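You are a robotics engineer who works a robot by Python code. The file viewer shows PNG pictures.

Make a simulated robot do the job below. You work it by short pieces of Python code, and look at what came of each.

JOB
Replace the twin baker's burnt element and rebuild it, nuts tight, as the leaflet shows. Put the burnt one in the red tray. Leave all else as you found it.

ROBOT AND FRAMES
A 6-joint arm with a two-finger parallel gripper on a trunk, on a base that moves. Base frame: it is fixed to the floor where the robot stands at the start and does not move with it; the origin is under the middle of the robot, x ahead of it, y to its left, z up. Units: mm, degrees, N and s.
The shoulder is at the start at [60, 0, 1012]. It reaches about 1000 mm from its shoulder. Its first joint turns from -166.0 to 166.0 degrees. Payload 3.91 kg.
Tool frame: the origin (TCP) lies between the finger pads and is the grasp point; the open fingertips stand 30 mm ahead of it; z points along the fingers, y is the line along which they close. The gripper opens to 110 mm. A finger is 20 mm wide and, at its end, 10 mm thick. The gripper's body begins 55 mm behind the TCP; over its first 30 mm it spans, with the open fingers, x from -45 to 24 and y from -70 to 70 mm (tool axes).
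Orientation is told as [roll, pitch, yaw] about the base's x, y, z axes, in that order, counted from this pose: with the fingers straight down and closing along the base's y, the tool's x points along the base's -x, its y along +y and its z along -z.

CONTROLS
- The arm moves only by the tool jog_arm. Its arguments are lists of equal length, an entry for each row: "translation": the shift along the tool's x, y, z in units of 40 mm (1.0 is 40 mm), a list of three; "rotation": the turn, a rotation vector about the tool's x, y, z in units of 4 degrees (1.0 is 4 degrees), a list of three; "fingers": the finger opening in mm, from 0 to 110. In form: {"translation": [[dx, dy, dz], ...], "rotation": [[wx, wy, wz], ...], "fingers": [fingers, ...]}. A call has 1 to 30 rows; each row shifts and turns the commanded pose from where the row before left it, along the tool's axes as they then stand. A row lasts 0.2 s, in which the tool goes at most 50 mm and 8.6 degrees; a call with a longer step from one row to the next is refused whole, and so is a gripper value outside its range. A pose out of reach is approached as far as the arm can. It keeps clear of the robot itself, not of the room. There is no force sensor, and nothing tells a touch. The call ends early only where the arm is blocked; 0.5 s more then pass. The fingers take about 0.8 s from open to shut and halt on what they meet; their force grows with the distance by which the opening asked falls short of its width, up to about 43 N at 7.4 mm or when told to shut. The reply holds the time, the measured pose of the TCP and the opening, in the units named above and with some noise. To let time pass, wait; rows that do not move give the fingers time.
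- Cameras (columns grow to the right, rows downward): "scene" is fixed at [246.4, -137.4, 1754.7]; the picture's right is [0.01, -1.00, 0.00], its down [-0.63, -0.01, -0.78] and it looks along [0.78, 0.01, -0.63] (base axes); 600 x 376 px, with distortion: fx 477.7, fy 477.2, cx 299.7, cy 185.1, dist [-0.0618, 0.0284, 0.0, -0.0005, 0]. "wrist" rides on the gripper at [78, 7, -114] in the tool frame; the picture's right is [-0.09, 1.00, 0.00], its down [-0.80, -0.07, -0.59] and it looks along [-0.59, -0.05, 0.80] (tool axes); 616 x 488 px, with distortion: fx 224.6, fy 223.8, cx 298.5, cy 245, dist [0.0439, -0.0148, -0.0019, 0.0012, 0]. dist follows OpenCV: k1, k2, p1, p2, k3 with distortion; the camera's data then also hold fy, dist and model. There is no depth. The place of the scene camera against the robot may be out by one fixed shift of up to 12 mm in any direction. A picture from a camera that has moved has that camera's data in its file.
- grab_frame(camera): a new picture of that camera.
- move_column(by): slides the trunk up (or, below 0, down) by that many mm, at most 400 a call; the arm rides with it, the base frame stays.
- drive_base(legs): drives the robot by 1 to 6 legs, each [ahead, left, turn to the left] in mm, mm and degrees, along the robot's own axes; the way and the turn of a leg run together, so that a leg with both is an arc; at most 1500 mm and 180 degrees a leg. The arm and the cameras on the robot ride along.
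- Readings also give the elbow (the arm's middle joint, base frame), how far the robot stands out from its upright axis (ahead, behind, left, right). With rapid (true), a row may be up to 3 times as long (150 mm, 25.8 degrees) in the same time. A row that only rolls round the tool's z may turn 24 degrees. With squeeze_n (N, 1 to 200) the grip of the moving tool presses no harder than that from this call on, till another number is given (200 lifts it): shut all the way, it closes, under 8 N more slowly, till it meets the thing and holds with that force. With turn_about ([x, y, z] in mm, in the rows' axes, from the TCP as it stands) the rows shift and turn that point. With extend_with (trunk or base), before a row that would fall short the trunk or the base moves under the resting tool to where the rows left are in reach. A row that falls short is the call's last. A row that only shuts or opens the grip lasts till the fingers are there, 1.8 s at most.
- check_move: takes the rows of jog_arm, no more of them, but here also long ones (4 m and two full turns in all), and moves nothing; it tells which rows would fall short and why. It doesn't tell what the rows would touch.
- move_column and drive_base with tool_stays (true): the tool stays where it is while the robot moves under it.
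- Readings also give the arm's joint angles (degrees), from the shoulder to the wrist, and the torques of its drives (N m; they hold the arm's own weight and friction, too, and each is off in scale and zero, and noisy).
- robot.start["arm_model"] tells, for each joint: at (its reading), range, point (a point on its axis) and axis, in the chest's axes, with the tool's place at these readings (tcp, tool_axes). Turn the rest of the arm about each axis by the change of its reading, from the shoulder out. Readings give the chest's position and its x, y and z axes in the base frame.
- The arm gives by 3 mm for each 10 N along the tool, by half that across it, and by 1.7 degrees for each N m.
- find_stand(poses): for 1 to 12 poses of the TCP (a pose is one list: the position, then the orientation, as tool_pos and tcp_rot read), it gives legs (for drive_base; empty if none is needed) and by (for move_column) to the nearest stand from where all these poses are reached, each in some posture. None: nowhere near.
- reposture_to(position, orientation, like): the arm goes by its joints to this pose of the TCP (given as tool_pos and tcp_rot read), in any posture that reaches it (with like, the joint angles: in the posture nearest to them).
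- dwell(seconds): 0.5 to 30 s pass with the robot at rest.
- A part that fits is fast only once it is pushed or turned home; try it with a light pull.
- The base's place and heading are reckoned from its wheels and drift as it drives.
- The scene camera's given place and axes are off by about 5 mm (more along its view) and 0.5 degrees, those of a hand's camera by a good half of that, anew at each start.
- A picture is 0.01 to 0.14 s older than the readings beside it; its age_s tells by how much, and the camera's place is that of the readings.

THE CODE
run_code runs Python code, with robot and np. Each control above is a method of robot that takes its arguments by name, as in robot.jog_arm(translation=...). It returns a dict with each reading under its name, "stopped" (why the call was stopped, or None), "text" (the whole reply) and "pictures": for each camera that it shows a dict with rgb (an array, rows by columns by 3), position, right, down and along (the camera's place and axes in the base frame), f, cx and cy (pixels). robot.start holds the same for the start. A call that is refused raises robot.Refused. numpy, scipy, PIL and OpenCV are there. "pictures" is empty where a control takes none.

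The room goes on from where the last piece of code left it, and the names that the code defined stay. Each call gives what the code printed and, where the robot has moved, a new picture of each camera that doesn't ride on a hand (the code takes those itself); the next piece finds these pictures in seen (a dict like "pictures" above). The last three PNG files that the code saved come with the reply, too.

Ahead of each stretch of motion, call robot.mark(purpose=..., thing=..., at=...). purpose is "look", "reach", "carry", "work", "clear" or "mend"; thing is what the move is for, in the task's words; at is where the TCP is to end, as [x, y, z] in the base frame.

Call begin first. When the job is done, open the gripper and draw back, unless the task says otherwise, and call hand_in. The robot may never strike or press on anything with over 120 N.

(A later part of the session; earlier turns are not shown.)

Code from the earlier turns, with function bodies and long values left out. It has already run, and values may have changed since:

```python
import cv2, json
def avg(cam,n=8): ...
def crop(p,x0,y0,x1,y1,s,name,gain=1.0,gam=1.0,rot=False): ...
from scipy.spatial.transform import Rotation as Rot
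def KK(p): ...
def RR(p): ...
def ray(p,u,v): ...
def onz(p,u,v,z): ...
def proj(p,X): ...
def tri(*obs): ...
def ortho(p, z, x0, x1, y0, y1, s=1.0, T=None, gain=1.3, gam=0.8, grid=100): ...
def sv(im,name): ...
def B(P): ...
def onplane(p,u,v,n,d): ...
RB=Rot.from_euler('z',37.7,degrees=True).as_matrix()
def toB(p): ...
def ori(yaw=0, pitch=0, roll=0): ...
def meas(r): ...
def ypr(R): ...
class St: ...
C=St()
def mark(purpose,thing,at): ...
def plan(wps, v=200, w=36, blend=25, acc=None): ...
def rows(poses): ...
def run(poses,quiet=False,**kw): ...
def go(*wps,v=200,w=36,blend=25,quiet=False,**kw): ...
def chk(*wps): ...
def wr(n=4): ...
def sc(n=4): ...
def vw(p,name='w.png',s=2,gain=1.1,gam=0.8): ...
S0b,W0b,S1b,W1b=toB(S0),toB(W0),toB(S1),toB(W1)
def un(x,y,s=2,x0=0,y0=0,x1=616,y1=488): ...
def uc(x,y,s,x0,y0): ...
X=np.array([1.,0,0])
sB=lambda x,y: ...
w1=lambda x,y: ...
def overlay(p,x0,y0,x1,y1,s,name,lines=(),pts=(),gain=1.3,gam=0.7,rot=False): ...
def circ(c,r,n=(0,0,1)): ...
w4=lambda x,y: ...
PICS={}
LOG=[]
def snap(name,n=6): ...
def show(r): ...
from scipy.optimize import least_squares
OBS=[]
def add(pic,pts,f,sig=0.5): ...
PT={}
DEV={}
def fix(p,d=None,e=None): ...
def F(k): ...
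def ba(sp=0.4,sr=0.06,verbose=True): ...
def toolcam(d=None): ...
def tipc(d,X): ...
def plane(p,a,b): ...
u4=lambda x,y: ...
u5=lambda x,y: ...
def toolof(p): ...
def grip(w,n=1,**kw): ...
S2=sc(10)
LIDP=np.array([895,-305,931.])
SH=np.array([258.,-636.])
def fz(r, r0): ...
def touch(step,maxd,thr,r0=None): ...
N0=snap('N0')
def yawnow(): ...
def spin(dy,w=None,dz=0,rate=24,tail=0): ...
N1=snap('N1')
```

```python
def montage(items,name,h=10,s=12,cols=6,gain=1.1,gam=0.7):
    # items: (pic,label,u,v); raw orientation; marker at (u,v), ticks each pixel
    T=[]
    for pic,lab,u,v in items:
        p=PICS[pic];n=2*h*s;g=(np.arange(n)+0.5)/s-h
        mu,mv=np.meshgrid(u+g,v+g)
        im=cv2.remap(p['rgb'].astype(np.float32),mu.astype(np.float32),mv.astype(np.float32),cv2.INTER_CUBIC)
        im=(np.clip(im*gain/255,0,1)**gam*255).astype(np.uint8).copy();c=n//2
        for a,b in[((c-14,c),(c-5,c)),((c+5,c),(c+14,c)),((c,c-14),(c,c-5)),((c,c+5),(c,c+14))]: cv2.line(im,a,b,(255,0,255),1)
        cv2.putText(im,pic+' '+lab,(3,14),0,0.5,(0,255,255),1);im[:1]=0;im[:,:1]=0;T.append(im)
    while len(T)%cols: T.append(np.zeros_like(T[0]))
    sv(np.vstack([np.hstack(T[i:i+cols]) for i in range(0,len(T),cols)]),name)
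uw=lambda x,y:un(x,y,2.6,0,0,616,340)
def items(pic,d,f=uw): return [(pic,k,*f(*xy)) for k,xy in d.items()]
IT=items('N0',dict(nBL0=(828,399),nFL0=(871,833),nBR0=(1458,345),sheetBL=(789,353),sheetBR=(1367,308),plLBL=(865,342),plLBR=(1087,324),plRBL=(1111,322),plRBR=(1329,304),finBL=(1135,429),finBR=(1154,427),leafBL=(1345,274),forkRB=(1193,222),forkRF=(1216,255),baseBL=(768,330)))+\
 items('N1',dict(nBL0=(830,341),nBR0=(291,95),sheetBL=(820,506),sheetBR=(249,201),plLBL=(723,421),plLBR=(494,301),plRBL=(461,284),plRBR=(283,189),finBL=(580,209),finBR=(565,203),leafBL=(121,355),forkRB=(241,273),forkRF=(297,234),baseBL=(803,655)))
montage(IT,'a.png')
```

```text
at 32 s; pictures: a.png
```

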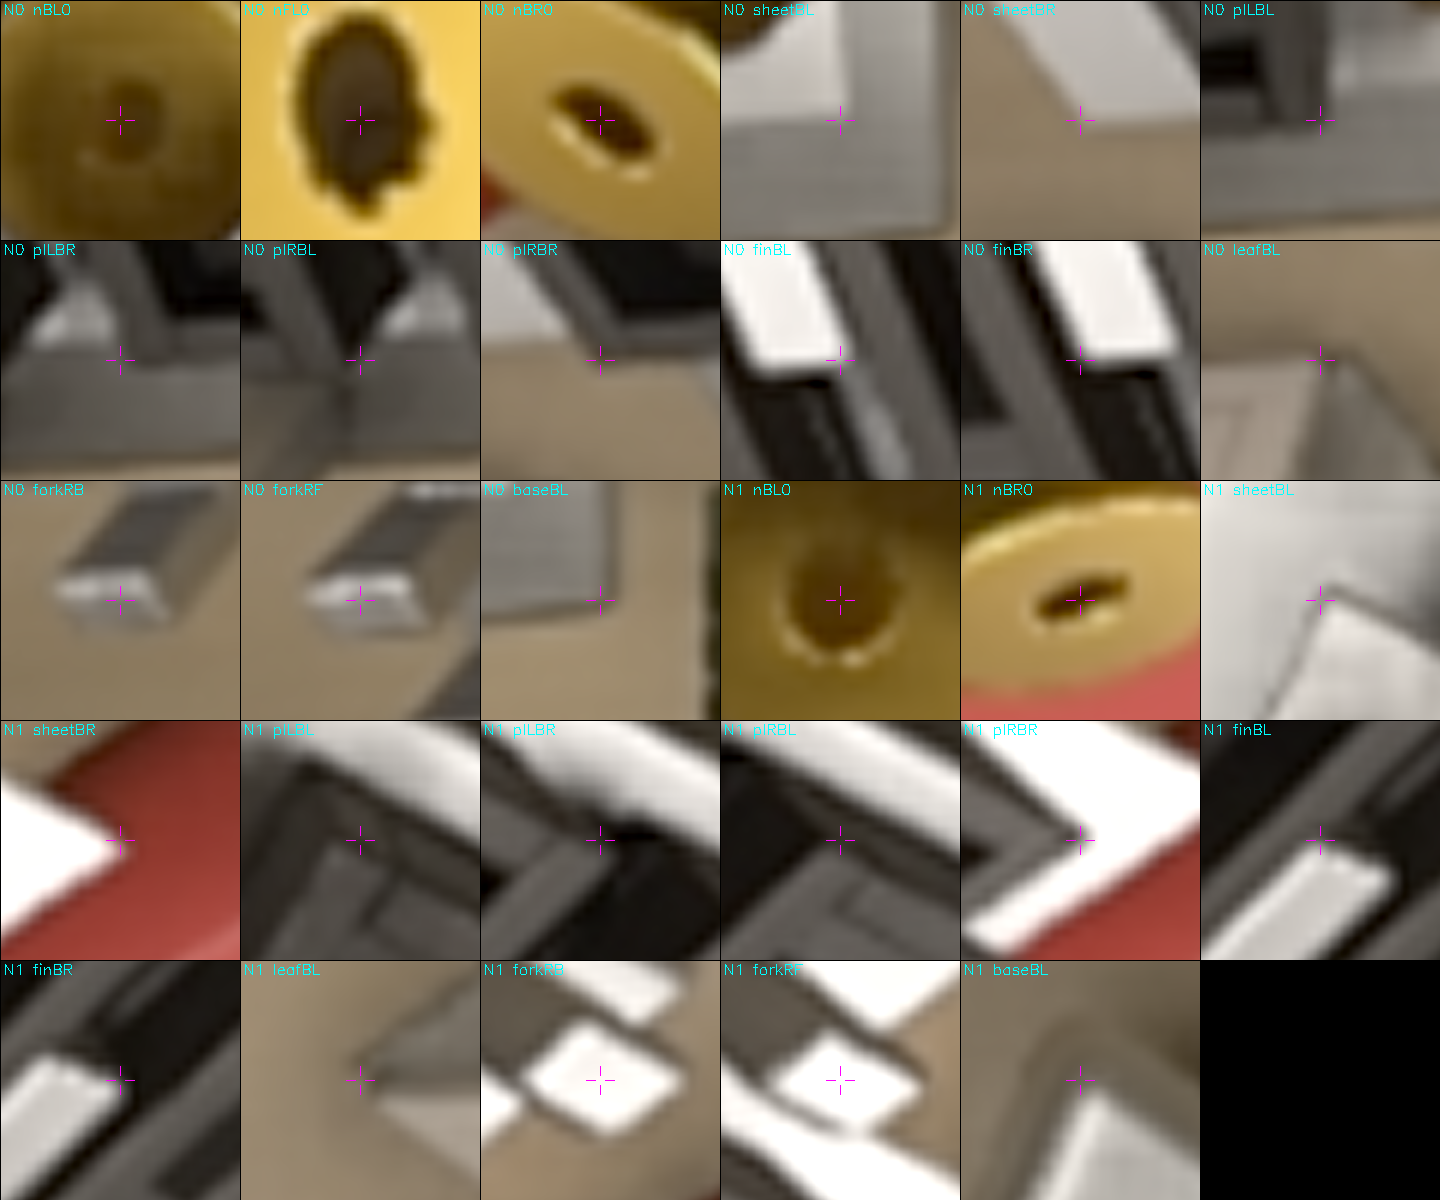

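```python
def addc(IT,corr,s=12,sig=0.35):
    for (pic,lab,u,v),c in zip(IT,corr):
        if c is not None: OBS.append((pic,lab,u+c[0]/s,v+c[1]/s,sig if len(c)<3 else c[2]))
addc(IT,[(5,3),(-2,-3),(3,8),(12,-5),(-5,8),(10,12),(8,8),(-8,12,.7),(-5,0),(12,5),(5,8),(8,-3,.7),(-7,3),(6,5),None,
(0,3),(3,5),(8,-3),(8,10),(-22,2),(18,12),(-12,3),(12,-3),(0,3),(12,12),(3,10,.7),(2,-2),(5,5),None])
ba(sp=0.5,sr=0.1)
print(DEV)
for k in('N0','N1'):
    p=PICS[k];R=p['cmd'][1];X_=PT['nBL0'];q=F(k)
    Xc=RR(q).T@(X_-q['position']);tc=toolcam();print(k,'nut in tool frame',RR(tc)@Xc+tc['position'])
overlay(F('N1'),270,110,325,185,14,'a.png',[circ(PT['nBL0'],14),circ(PT['nBL0']-[0,0,12],14)],rot=True)
overlay(F('N0'),270,95,325,215,9,'b.png',[circ(PT['nBL0'],14),circ(PT['nBL0']-[0,0,12],14)],rot=True)
overlay(F('N1'),470,265,530,325,14,'c.png',[circ(PT['nBR0'],14),circ(PT['nBR0']-[0,0,12],14),circ(PT['nBR0']-[0,0,28],8)],rot=True)
```

```text
wrist [ 2.25 -3.25  1.08 -0.11  0.02 -0.2 ] sd [0.34 0.72 0.87 0.12 0.09 0.1 ]
scene [-0.94 -5.01  4.56 -0.12  0.38  0.77] sd [4.24 3.98 3.42 0.19 0.21 0.2 ]
{'N0': 0.17, 'N1': 0.13, 'S': 0.32, 'W1': 0.21, 'W2': 0.22, 'W4': 0.26, 'W5': 0.38}
baseFL [ 681.84 -457.58  926.22] [0.76 0.99 1.75]
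baseFR [ 685.24 -743.55  924.93] [0.78 0.77 1.69]
finBL [ 845.2  -594.83  977.73] [0.45 0.65 1.39]
finBR [ 845.54 -602.7   978.34] [0.46 0.67 1.39]
forkRB [ 922.4  -643.47 1001.63] [0.53 0.86 1.29]
forkRF [ 905.33 -643.8  1001.5 ] [0.5  0.83 1.29]
green [ 679.11 -710.65  894.76] [0.8  0.75 1.82]
leafBL [ 975.89 -849.61  853.66] [0.99 1.03 1.54]
leafBR [  962.74 -1253.45   870.4 ] [12.04 10.42 10.74]
lidBL [ 885.55 -500.76 1010.05] [1.74 1.   1.95]
lidBR [ 888.54 -696.34 1009.67] [0.98 0.63 1.85]
lidFL [ 722.16 -503.5  1010.78] [0.82 1.04 1.74]
lidFR [ 725.28 -697.39 1009.38] [0.57 0.54 1.24]
nBL0 [ 858.99 -480.53  995.53] [0.44 0.44 1.25]
nBR0 [ 861.62 -717.06  996.31] [0.52 0.64 1.21]
nFL0 [ 749.36 -481.6   995.92] [0.53 0.47 1.38]
nFR0 [ 750.45 -717.64  996.96] [2.22 1.68 4.29]
plLBL [ 888.93 -498.27  980.55] [0.46 0.49 1.43]
plLBR [ 890.03 -592.89  978.67] [0.46 0.69 1.39]
plRBL [ 890.   -604.32  979.71] [0.5  1.01 1.57]
plRBR [ 890.87 -699.05  978.77] [0.56 1.07 1.43]
red [ 679.01 -685.8   894.09] [0.78 0.72 1.83]
sheetBL [ 893.69 -465.95  962.88] [0.49 0.5  1.58]
sheetBR [ 896.2  -730.08  963.27] [0.6  0.77 1.38]
sheetFL [ 714.09 -468.36  961.83] [0.78 1.   1.73]
sheetFR [ 717.29 -733.39  959.9 ] [0.81 0.73 1.63]
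{'W1': array([-0.08,  0.16,  0.06,  0.04, -0.  ,  0.04]), 'W2': array([ 0.09, -0.08,  0.15, -0.03, -0.05, -0.01]), 'W4': array([ 0.47, -0.07, -0.11, -0.01, -0.04,  0.03]), 'W5': array([-0.17, -0.55, -0.14, -0.08,  0.01, -0.09]), 'N0': array([-0.1 ,  0.28,  0.42,  0.04, -0.01,  0.07]), 'N1': array([-0.21,  0.22, -0.38,  0.07,  0.03, -0.04])}
N0 nut in tool frame [-0.81  0.76 91.14]
N1 nut in tool frame [ 1.52  0.39 41.78]
at 32 s; pictures: a.png, b.png, c.png
```

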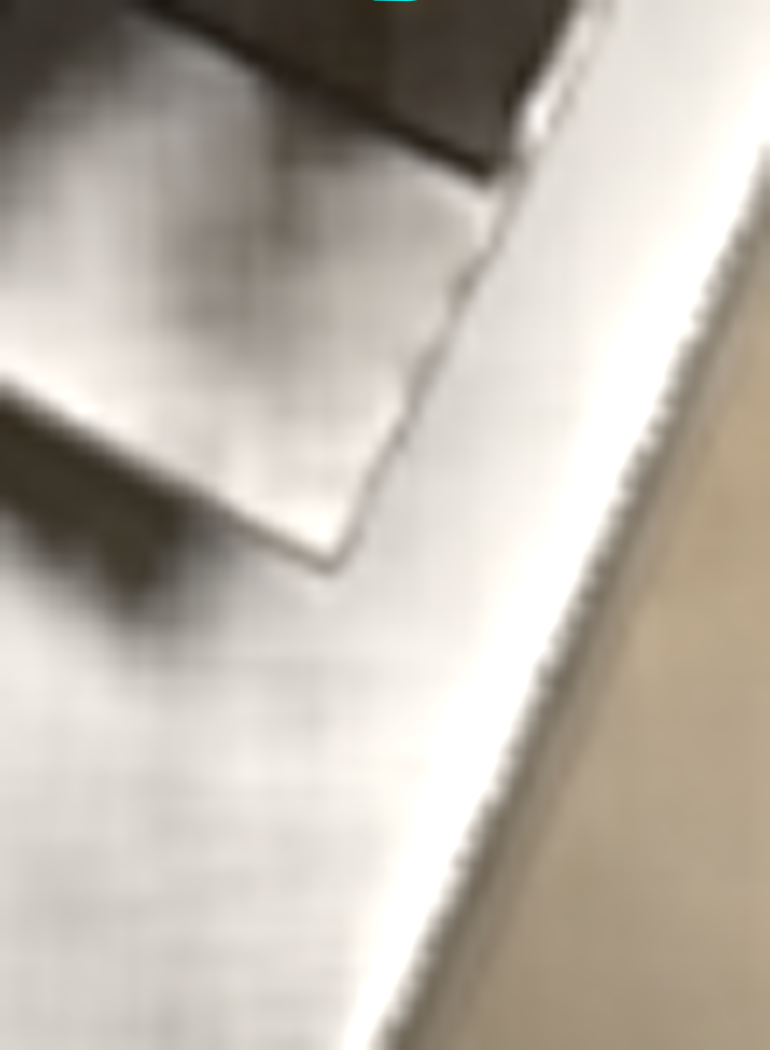

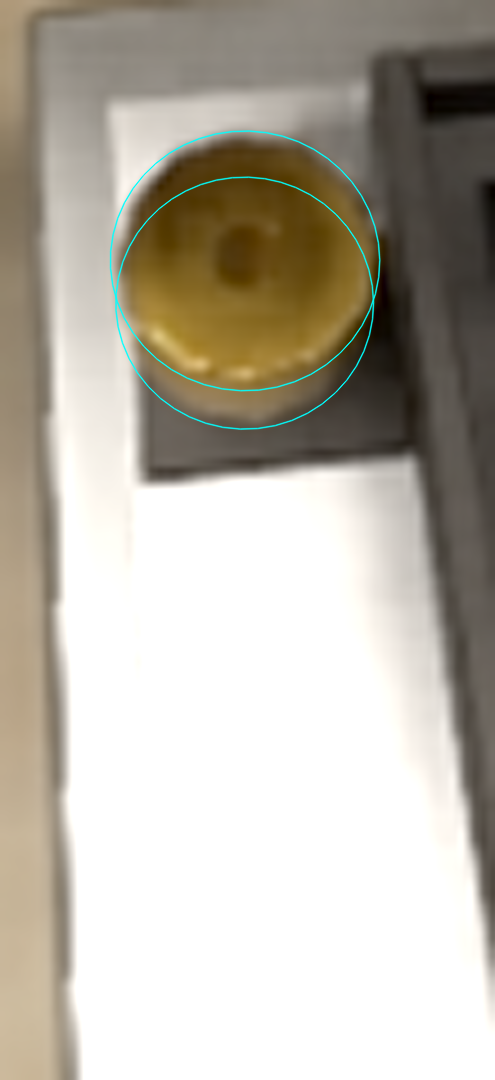

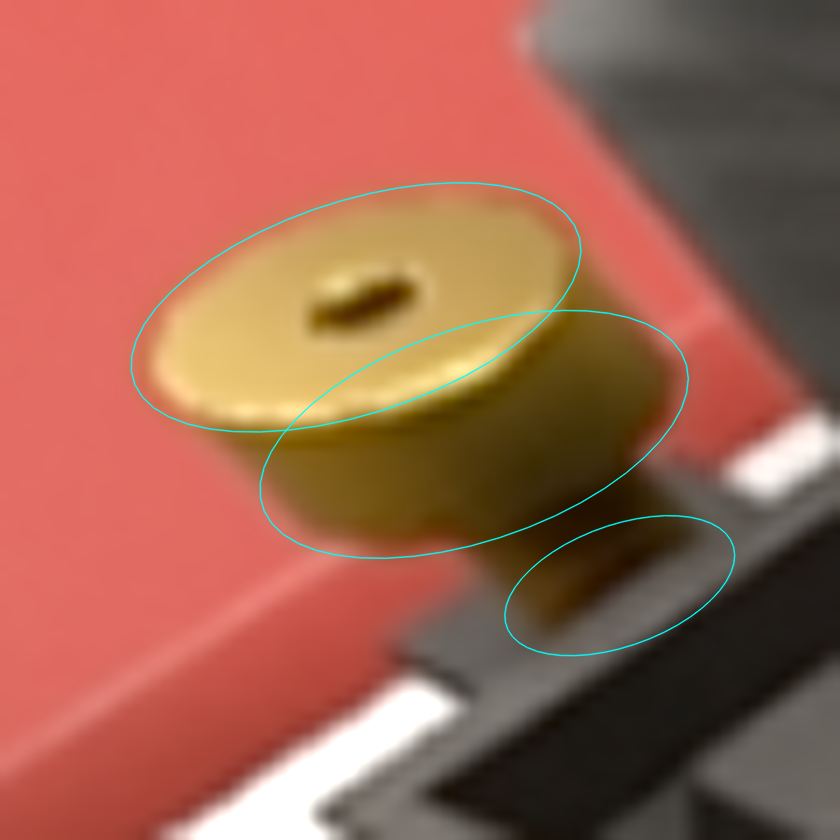

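```python
NUT={'BL':np.array([859.2,-479.4])}
ZG=1013.5
go(([*NUT['BL'],ZG],None,40),v=60)
A0=snap('A0')
grip(0)
A1=snap('A1')
mark('work','back left nut',[*NUT['BL'],ZG])
run(spin(36,rate=12))
A2=snap('A2')
def strip(ps,name,x0=255,y0=160,x1=345,y1=270,s=5,gain=1.2,gam=0.7):
    T=[]
    for p in ps:
        im=cv2.resize(p['rgb'][y0:y1,x0:x1].astype(np.float32),None,fx=s,fy=s,interpolation=cv2.INTER_CUBIC)
        T.append((np.clip(im*gain/255,0,1)**gam*255).astype(np.uint8)[::-1,::-1])
    sv(np.hstack(T),name)
strip([A0,A1,A2],'a.png')
```

```text
t33.1 pos [ 857.74 -481.32 1013.8 ] ypr [-147.2    0.4    0.2] err [-1.46 -1.92  0.3 ] [-0.39  0.23 -0.2 ] w 39.4 
   J [-20.8, 46.1, 0.0, 56.4, -0.3, 77.6, 167.6] tq [-0.3, -32.68, 0.96, -6.99, -0.98, -0.03, -0.07] 
t34.1 pos [ 858.6  -479.71 1014.  ] ypr [-147.2    0.2    0.2] err [-0.6  -0.31  0.5 ] [-0.28  0.06 -0.2 ] w 25.8 
   J [-20.8, 46.1, 0.0, 56.4, -0.2, 77.5, 167.6] tq [0.88, -32.64, 1.14, -7.54, -1.29, -0.17, -0.15] 
t35.3 pos [ 858.84 -479.89 1014.1 ] ypr [-111.1    0.2    0.2] err [-0.36 -0.49  0.6 ] [-0.26 -0.11 -0.1 ] w 25.8 
   J [-20.8, 46.1, 0.0, 56.4, -0.2, 77.3, 131.4] tq [0.1, -33.26, 0.92, -7.5, -1.19, -0.42, -0.11]
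at 35 s; pictures: scene, a.png
```

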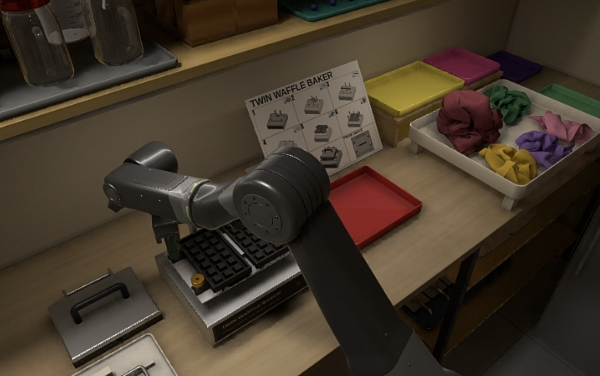

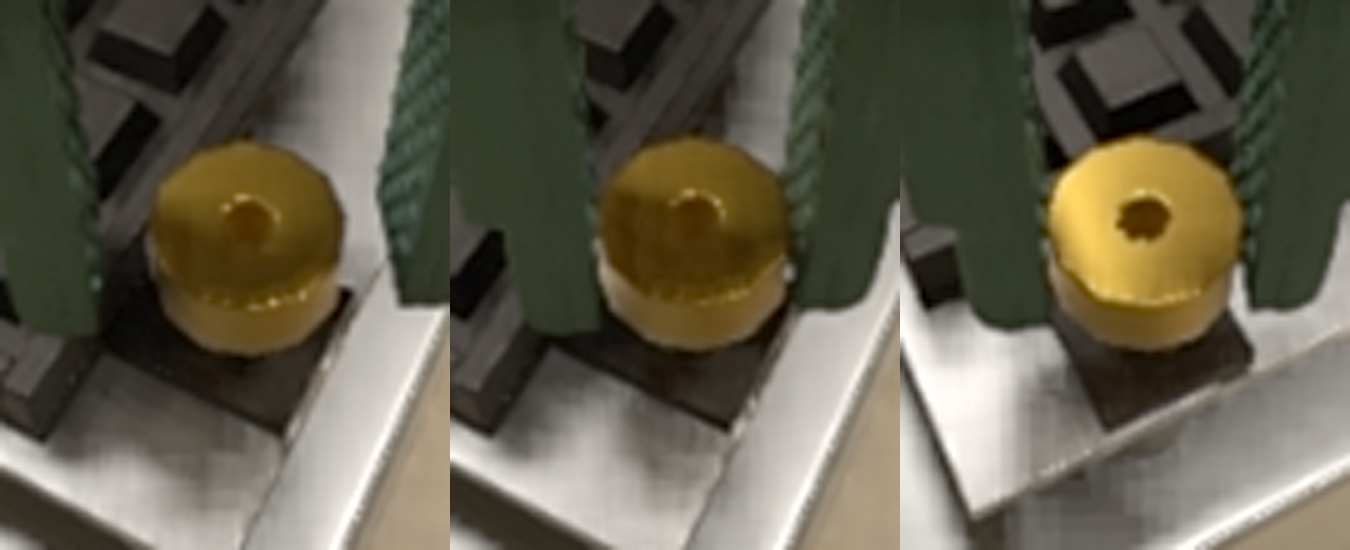

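```python
r0=C.last
r=run(spin(300))
A3=snap('A3');print('F',fz(r,r0),toolof(A3)[0]-C.p,toolof(A2)[0]-C.p)
strip([A1,A2,A3],'a.png');crop(A3,0,0,616,340,2.6,'w.png',1.1,0.7,rot=True)
```

```text
t38.2 pos [ 859.37 -480.18 1015.2 ] ypr [-171.1    0.1   -0.1] err [ 0.17 -0.78  1.7 ] [ 0.08  0.11 -0.1 ] w 25.8 
   J [-20.8, 46.1, 0.0, 56.2, 0.1, 77.5, -168.7] tq [0.0, -30.99, 1.02, -6.62, -1.08, -0.41, -0.11] 
F 3.14679088400957 [-0.94 -1.1   0.13] [ 0.43 -1.38  0.45]
at 38 s; pictures: scene, a.png, w.png
```

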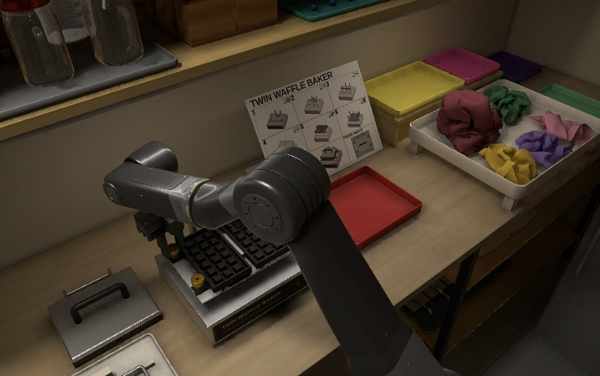

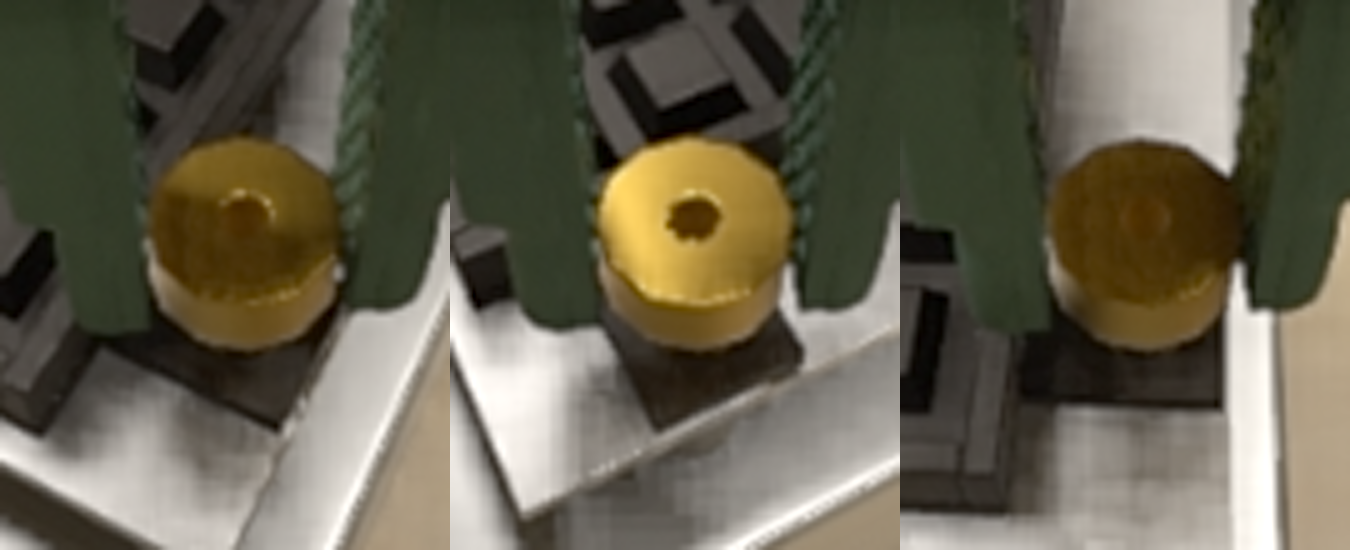

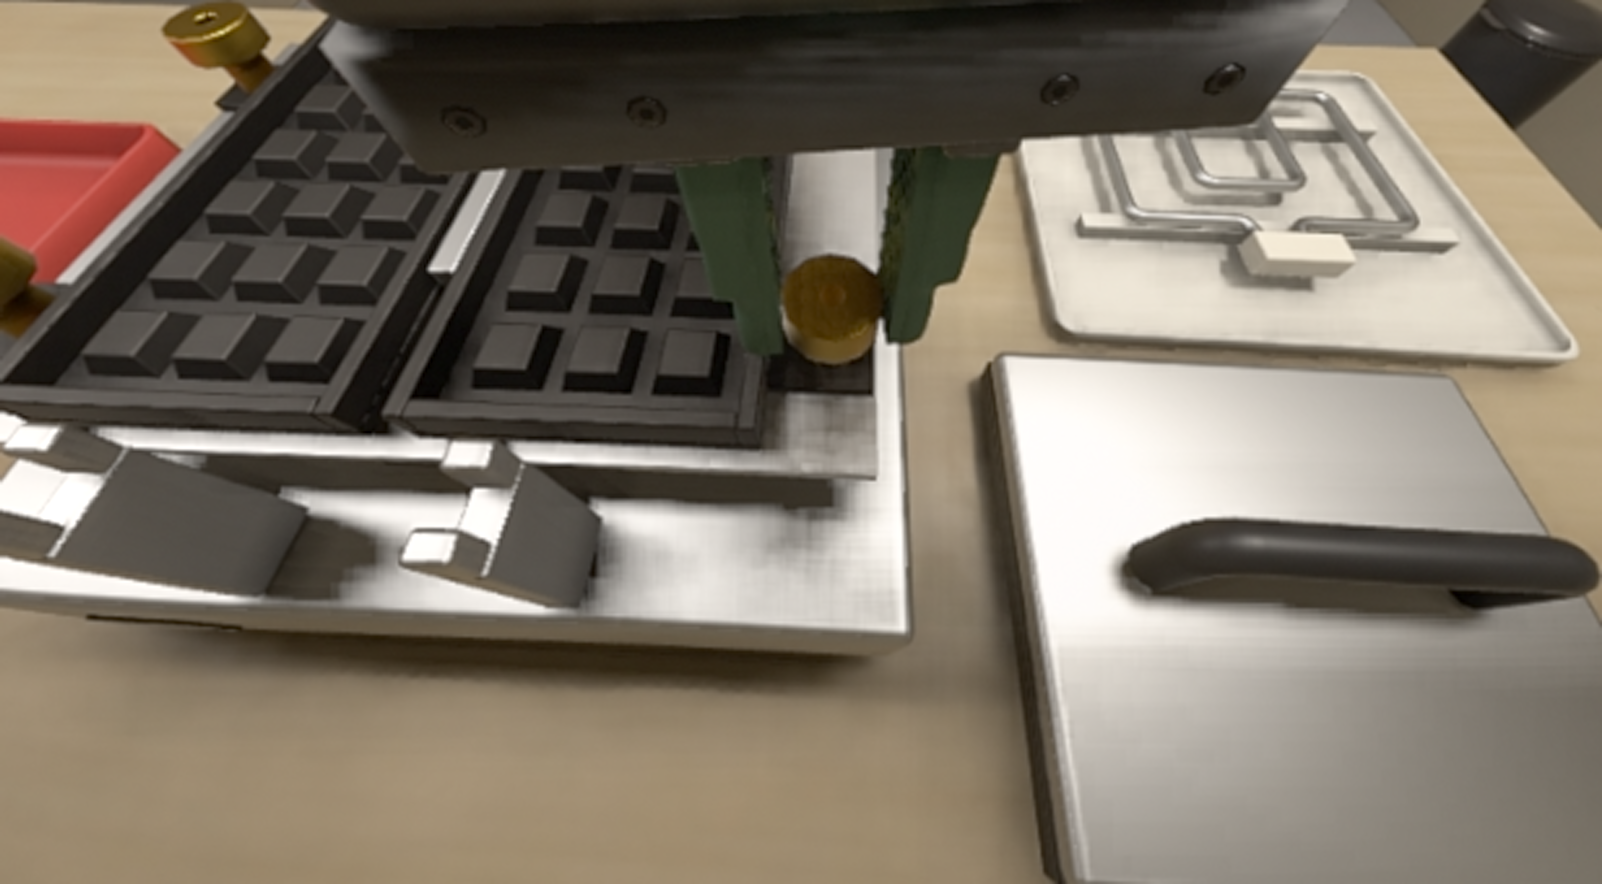

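```python
r=run([(C.p+[0,0,4],C.R,0)]);print('F',fz(r,r0))
A4=snap('A4');print(toolof(A4)[0]-C.p)
strip([A3,A4],'a.png')
```

```text
t38.6 pos [ 859.45 -480.24 1015.2 ] ypr [-171.1    0.1   -0.1] err [ 0.25 -0.84 -2.3 ] [ 0.08  0.11 -0.1 ] w 25.8 
   J [-20.8, 46.0, 0.0, 56.3, 0.1, 77.6, -168.7] tq [-0.2, -37.24, 0.47, -8.78, -1.43, -0.22, 0.04] 
F -5.180628817510366
[-0.94 -1.12 -3.87]
at 39 s; pictures: scene, a.png
```

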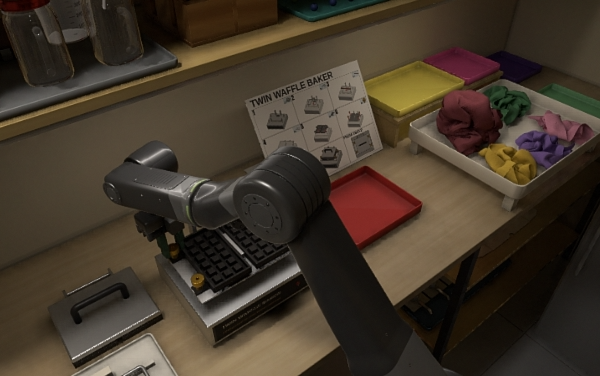

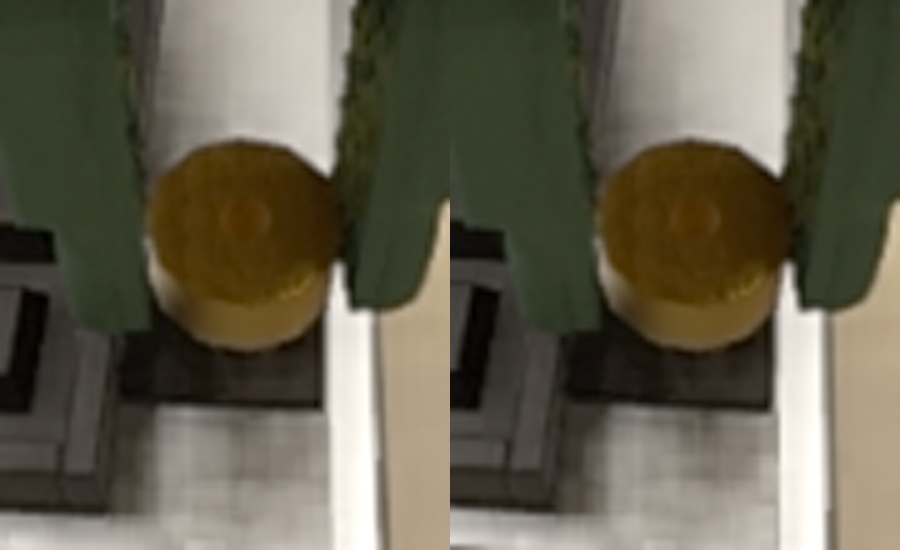

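```python
def tryspin(dy,dz=0,w=None,quiet=True,**kw):
    global SPINZ
    if dz and SPINZ is not False:
        try:
            r=run(spin(dy,w,dz),quiet=quiet,**kw);SPINZ=True;return r
        except robot.Refused as e:
            print('refused',e);SPINZ=False
    if dz: run([(C.p+[0,0,dz],C.R,C.w)],quiet=True)
    return run(spin(dy,w),quiet=quiet,**kw)
SPINZ=None
def unstroke(z,back=336,fwd=336):
    grip(39,quiet=True)
    tryspin(-back,z-C.p[2])
    r0=grip(0,quiet=True)
    r=tryspin(fwd,4.0,quiet=False)
    print('F %.1f'%fz(r,r0),'rise %.1f'%(meas(r)[0][2]-meas(r0)[0][2]),'w',r0['width']);return fz(r,r0)
unstroke(ZG+1.2)
A5=snap('A5');print(toolof(A5)[0]);strip([A3,A5],'a.png')
```

```text
t47.9 pos [ 858.89 -481.95 1014.8 ] ypr [-171.3   -0.1    0. ] err [-0.31 -2.55 -3.9 ] [ 0.02 -0.1  -0.3 ] w 25.0 
   J [-20.8, 46.0, 0.0, 56.3, -0.1, 77.4, -168.4] tq [-0.21, -39.44, 0.47, -10.07, -1.69, -0.34, -0.07] 
F -12.3 rise 2.0 w 25.0
[ 859.12 -480.26 1013.77]
at 48 s; pictures: scene, a.png
```

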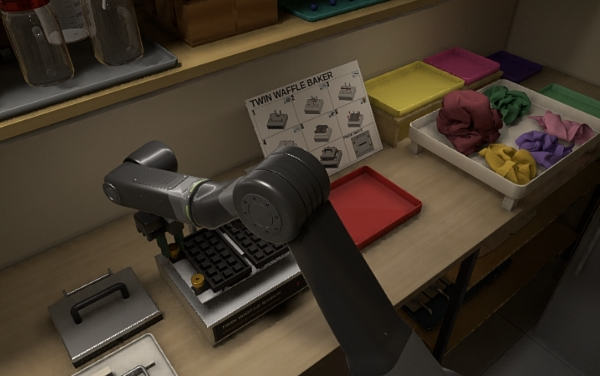

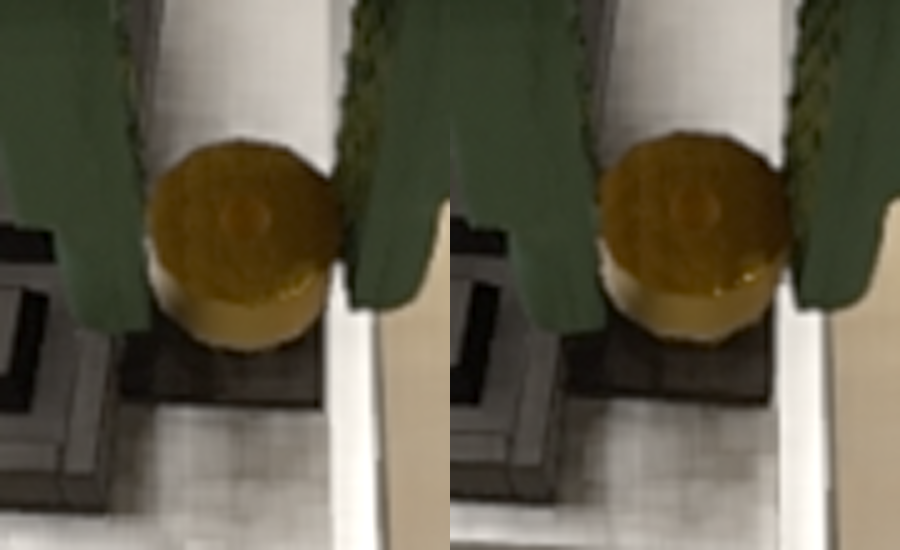

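```python
def pred(pic,names,Xs=None):
    return [(pic,n,*proj(F(pic),PT[n] if Xs is None else Xs[i])[0]) for i,n in enumerate(names)]
IT=[]
for k in('A1','A2','A3','A5'): IT+=pred(k,['nBL0','sheetBL','plLBL','finBL','forkRF','plLBR'])
montage(IT,'a.png')
for l in LOG[-8:]: print(l[0],l[1],l[3]-l[1],l[6])
```

```text
27.9 [ 858. -480. 1085.] [-0.12 -1.3   0.6 ] [-20.7, 43.1, 0.0, 49.6, 0.2, 87.2, 20.4]
32.0 [ 858. -480. 1037.] [ 0.54 -0.93 -0.8 ] [-20.9, 45.0, 0.0, 54.5, -0.2, 80.6, 167.7]
33.1 [ 859.2 -479.4 1013.5] [-1.46 -1.92  0.3 ] [-20.8, 46.1, 0.0, 56.4, -0.3, 77.6, 167.6]
34.1 [ 859.2 -479.4 1013.5] [-0.6  -0.31  0.5 ] [-20.8, 46.1, 0.0, 56.4, -0.2, 77.5, 167.6]
35.3 [ 859.2 -479.4 1013.5] [-0.36 -0.49  0.6 ] [-20.8, 46.1, 0.0, 56.4, -0.2, 77.3, 131.4]
38.2 [ 859.2 -479.4 1013.5] [ 0.17 -0.78  1.7 ] [-20.8, 46.1, 0.0, 56.2, 0.1, 77.5, -168.7]
38.6 [ 859.2 -479.4 1017.5] [ 0.25 -0.84 -2.3 ] [-20.8, 46.0, 0.0, 56.3, 0.1, 77.6, -168.7]
47.9 [ 859.2 -479.4 1018.7] [-0.31 -2.55 -3.9 ] [-20.8, 46.0, 0.0, 56.3, -0.1, 77.4, -168.4]
at 48 s; pictures: a.png
```

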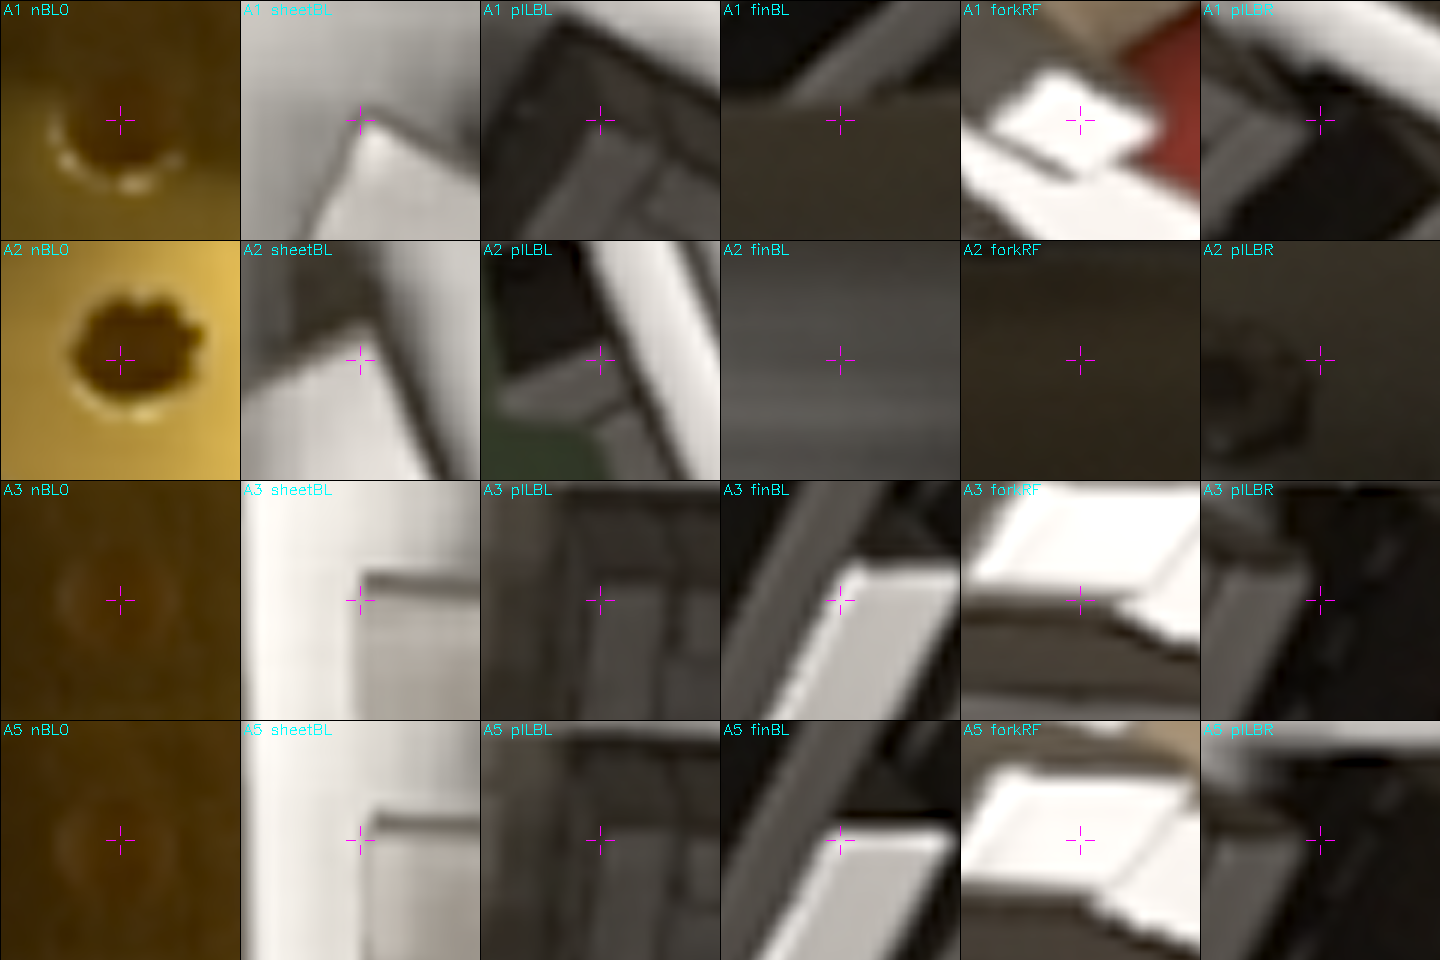

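```python
from scipy.ndimage import map_coordinates,gaussian_filter
def gray(p): return np.sqrt(p['rgb'].mean(2)+1)
def lk(pa,pb,u,v,h=7,d0=(0,0)):
    a=gaussian_filter(gray(pa),0.6);b=gaussian_filter(gray(pb),0.6);g=np.arange(-h,h+1);gu,gv=np.meshgrid(g,g)
    A=map_coordinates(a,[v+gv,u+gu],order=3,mode='nearest');A=(A-A.mean())/A.std()
    def f(d):
        Bp=map_coordinates(b,[v+gv+d[1],u+gu+d[0]],order=1,mode='nearest');return ((Bp-Bp.mean())/Bp.std()-A).ravel()
    best=min([(np.sum(f((d0[0]+i,d0[1]+j))**2),d0[0]+i,d0[1]+j) for i in range(-6,7) for j in range(-6,7)])
    s=least_squares(f,np.array(best[1:],float)+0.01,diff_step=None,jac='3-point');return s.x,np.sqrt(np.mean(s.fun**2))
def relmove(ka,kb,Xs,h=7):
    qa=F(ka);uv=proj(qa,Xs);D=[lk(PICS[ka],PICS[kb],*x,h) for x in uv];d=np.array([x[0] for x in D])
    s=least_squares(lambda e:np.concatenate([((proj(fix(qa,np.zeros(6),e),Xs)-uv-d)/0.15).ravel(),e[3:]/0.3]),np.zeros(6),loss='soft_l1')
    print(np.c_[uv,d,[x[1] for x in D]]);print('camera moved',s.x,'res',s.fun[:-3].std()*0.15);return fix(qa,np.zeros(6),s.x)
Xs=np.array([PT['sheetBL'],PT['plLBL'],PT['finBL'],PT['forkRF'],PT['plLBR'],[870,-467,967],[866,-520,975],[866,-660,975],[930,-456,926],PT['nFR0']])
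q5=relmove('A3','A5',Xs)
uv=proj(F('A3'),PT['nBL0'])[0];d,e=lk(A3,A5,uv[0],uv[1]-4,21);print(d,e)
print(onplane(F('A3'),*uv,X,859),onplane(q5,*(uv+d),X,859))
```

```text
[[278.46 156.98   0.66   1.4    0.2 ]
 [326.19 176.1    0.34   1.56   0.26]
 [440.54 237.58  -1.56   2.13   0.08]
 [602.3  176.41  -3.51   4.46   0.05]
 [469.64 182.29  -1.46   3.01   0.2 ]
 [278.91 191.9    0.22   0.6    0.06]
 [350.3  206.31   0.2    1.9    0.18]
 [539.55 217.36  -2.87   2.9    0.09]
 [269.21  88.21   1.17   1.47   0.22]
 [532.98 336.1   -3.72   1.68   0.17]]
camera moved [ 0.77  1.1   0.22 -0.06 -0.06  0.59] res 0.16979936545224866
[0.2  1.52] 0.28668228
[ 859.   -480.53  995.55] [ 859.   -480.6   996.09]
at 48 s; pictures: none, as the robot has not moved
```

```python
S3=sc(10);PICS['S3']=S3
for n in('baseFL','red','green','baseFR','nFL0','sheetFL','nFR0'):
    uv=proj(fix(S0b),PT[n])[0];print(n,*lk(S2,S3,*uv,5))
for xy in[(1080,222),(1290,255),(1065,330),(1002,358),(1570,355),(1140,565),(1450,378)]:
    print(xy,*lk(A3,A5,*uw(*xy),7))
crop(A5,0,0,616,340,2.6,'w.png',1.1,0.7,rot=True)
```

```text
baseFL [0.16 0.02] 0.15520622
red [ 0.1  -0.05] 0.18807553
green [-2.07 -2.73] 1.0610791
baseFR [1.52 9.26] 0.9602761
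nFL0 [-0.45  0.13] 0.71831477
sheetFL [0.17 0.16] 0.26766708
nFR0 [-6.49  1.06] 1.0098218
(1080, 222) [-1.14 -0.01] 0.07441809
(1290, 255) [-5.63 -0.71] 0.04207154
(1065, 330) [-0.72 -0.  ] 0.05954904
(1002, 358) [-0.39  0.22] 0.05732866
(1570, 355) [-2.51 -1.59] 0.117272176
(1140, 565) [ 0.46 -0.28] 0.15199451
(1450, 378) [-1.76 -1.15] 0.1935085
at 48 s; pictures: w.png
```

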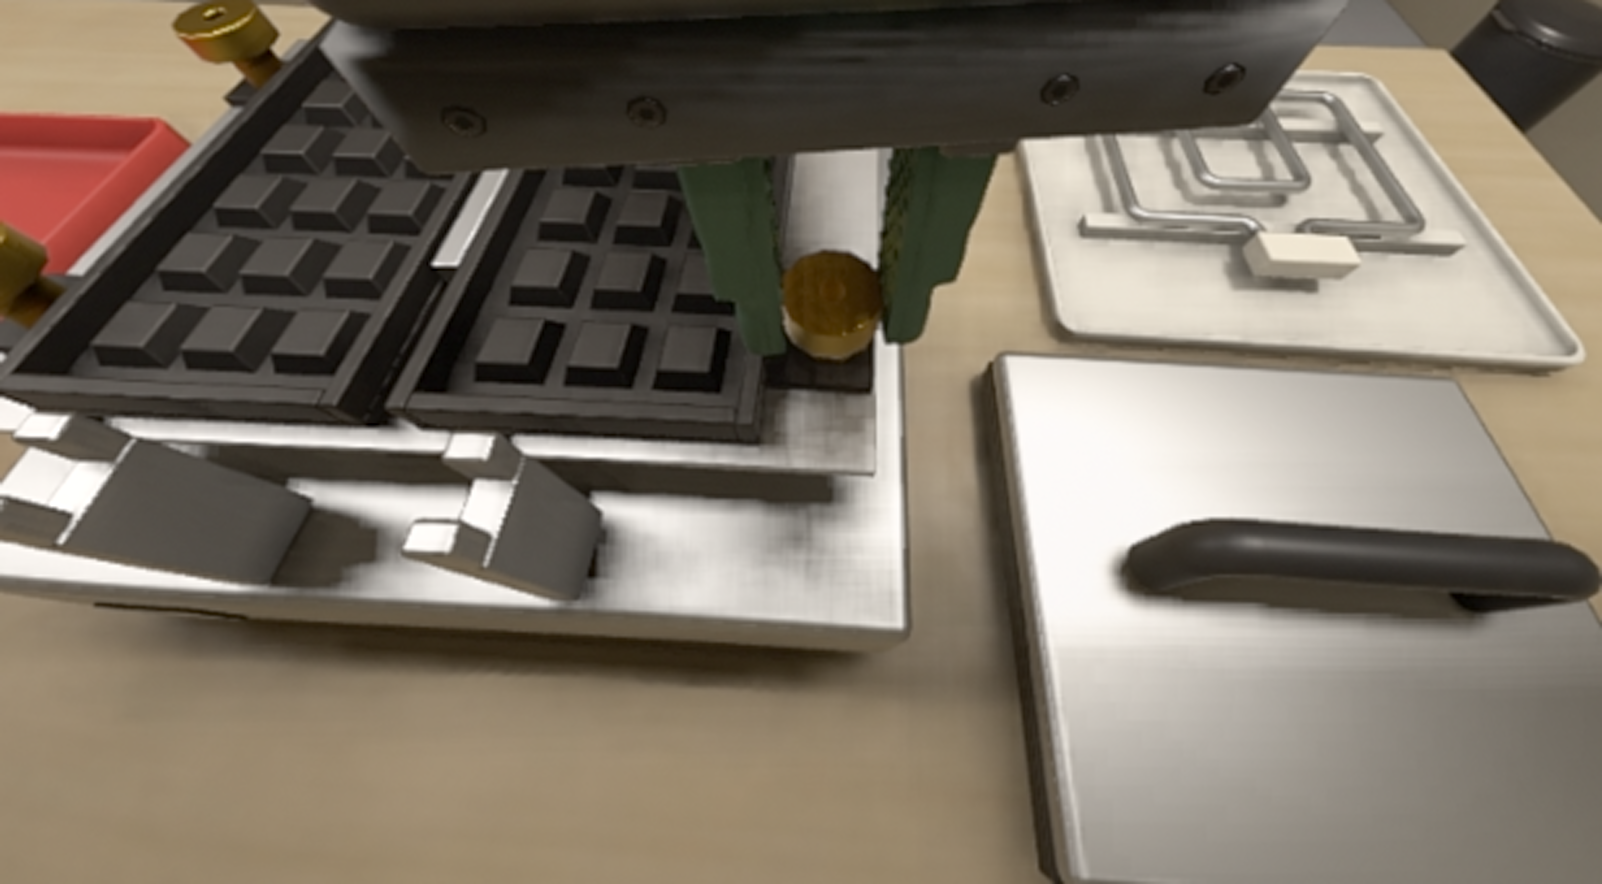

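```python
qa=F('A3')
Xb=np.array([onz(qa,*uw(*xy),z) for xy,z in[((1080,222),865),((1452,240),865),((1065,330),860),((1002,358),881),((1570,355),860),((1140,565),890),((1450,378),881),((1360,76),860),((152,126),880),((1345,258),875)]])
qb=relmove('A3','A5',Xb)
uv=proj(qa,Xs);d=np.array([lk(A3,A5,*x)[0] for x in uv]);c=PT['nBL0']
s=least_squares(lambda e:((proj(qb,(Xs-c)@Rot.from_rotvec(np.radians(e[3:])).as_matrix().T+c+e[:3])-uv-d)).ravel(),np.zeros(6),loss='soft_l1',f_scale=0.2);print('baker moved',s.x,s.fun.std())
```

```text
[[199.92 253.92  -1.14  -0.01   0.07]
 [ 56.85 247.    -2.48  -0.99   0.08]
 [205.69 212.38  -0.72  -0.     0.06]
 [229.92 201.62  -0.39   0.22   0.06]
 [ 11.46 202.77  -2.51  -1.59   0.12]
 [176.85 122.     0.46  -0.28   0.15]
 [ 57.62 193.92  -1.76  -1.15   0.19]
 [ 92.23 310.08  -2.81  -0.36   0.24]
 [556.85 290.85  -4.02   2.04   0.08]
 [ 98.   240.08  -1.78  -0.73   0.07]]
camera moved [ 0.5   1.26  0.35 -0.11 -0.13  0.58] res 0.06953808285447424
baker moved [-0.09  0.05  0.08 -0.03 -0.05 -0.02] 0.1687187928322976
at 48 s; pictures: none, as the robot has not moved
```

```python
def unstroke(z,back=336,fwd=336,pull=3.0):
    grip(39,quiet=True)
    tryspin(-back,z-C.p[2])
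    r0=grip(0,quiet=True)
    r=tryspin(fwd,pull,quiet=False)
    print('F %.1f'%fz(r,r0),'rise %.1f'%(meas(r)[0][2]-meas(r0)[0][2]),'w',r0['width'],r0['joint torques']);return fz(r,r0)
unstroke(ZG+1.5)
A6=snap('A6');print(toolof(A6)[0]);strip([A3,A5,A6],'a.png')
q6=relmove('A3','A6',Xs)
uv=proj(F('A3'),PT['nBL0'])[0];d,e=lk(A3,A6,uv[0],uv[1]-4,19);print(d,e)
print(onplane(F('A3'),*uv,X,859),onplane(q6,*(uv+d),X,859))
```

```text
t56.3 pos [ 859.9  -479.83 1017.  ] ypr [-171.1   -0.1    0.1] err [ 0.7  -0.43 -1.  ] [-0.08 -0.11 -0.1 ] w 25.5 
   J [-20.8, 46.0, 0.0, 56.0, -0.1, 77.8, -168.4] tq [-1.68, -37.82, 1.08, -8.65, -1.13, 0.09, -0.06] 
F -7.0 rise 1.8 w 25.6 [-0.09, -32.91, 0.68, -6.57, -0.92, -0.16, -0.17]
[ 859.79 -481.71 1017.36]
[[278.46 156.98   0.32   1.33   0.16]
 [326.19 176.1    0.07   1.45   0.21]
 [440.54 237.58  -2.79   1.09   0.1 ]
 [602.3  176.41  -6.81   3.7    0.06]
 [469.64 182.29  -3.25   2.48   0.2 ]
 [278.91 191.9    0.57   0.46   0.08]
 [350.3  206.31  -0.29   0.97   0.17]
 [539.55 217.36  -5.12   1.92   0.08]
 [269.21  88.21   1.17   1.72   0.29]
 [532.98 336.1   -5.56  -0.14   0.15]]
camera moved [ 1.46  1.31  1.53 -0.16  0.07  0.54] res 0.17682109859183884
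[0.04 1.47] 0.24263923
[ 859.   -480.53  995.55] [ 859.   -480.46  996.92]
at 56 s; pictures: scene, a.png
```

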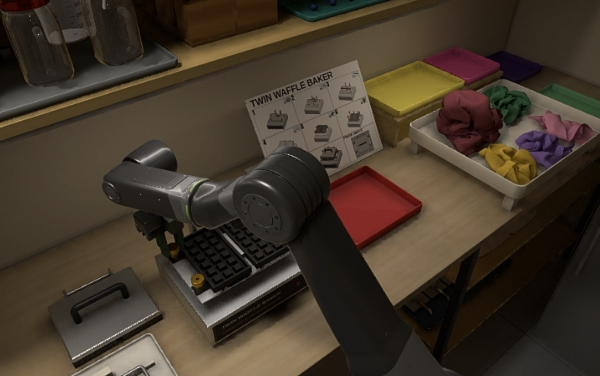

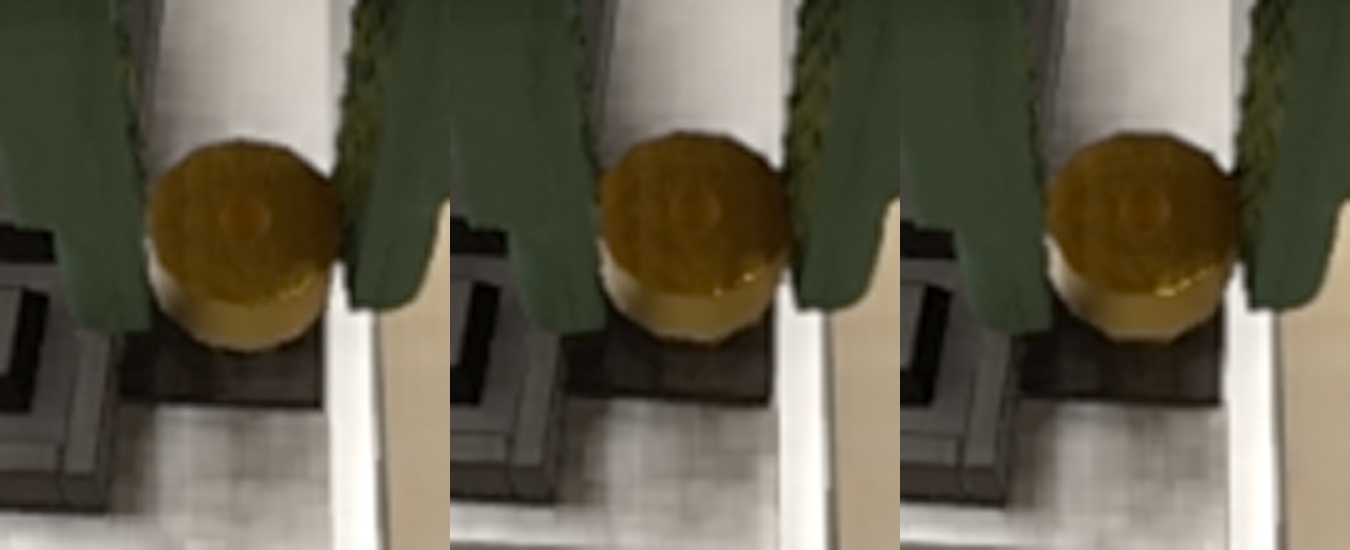

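```python
k=3
while k<6:
    f=unstroke(ZG+0.85*k);k+=1
    if f>-3: break
print('strokes',k)
A7=snap('A7');print(toolof(A7)[0]);strip([A3,A6,A7],'a.png')
```

```text
t64.9 pos [ 858.64 -479.99 1015.8 ] ypr [-171.1    0.1    0. ] err [-0.56 -0.59 -3.25] [-0.02  0.1  -0.1 ] w 25.7 
   J [-20.8, 46.0, 0.0, 55.8, 0.0, 78.1, -168.5] tq [-0.59, -38.4, 1.05, -9.62, -1.49, -0.36, -0.09] 
F -7.8 rise 0.0 w 25.7 [-0.64, -33.12, 1.15, -7.18, -0.98, -0.29, -0.13]
t73.6 pos [ 860.1  -480.87 1020.6 ] ypr [-171.     0.4    0. ] err [ 0.9  -1.47  0.7 ] [-0.06  0.4  -0.  ] w 25.0 
   J [-20.8, 46.1, 0.0, 55.3, 0.0, 78.8, -168.6] tq [-0.06, -34.01, 1.2, -7.31, -1.32, -0.5, -0.01] 
F -1.3 rise 2.4 w 25.2 [-0.32, -33.22, 0.77, -6.86, -1.08, -0.09, -0.07]
strokes 5
[ 859.72 -480.86 1019.52]
at 74 s; pictures: scene, a.png
```

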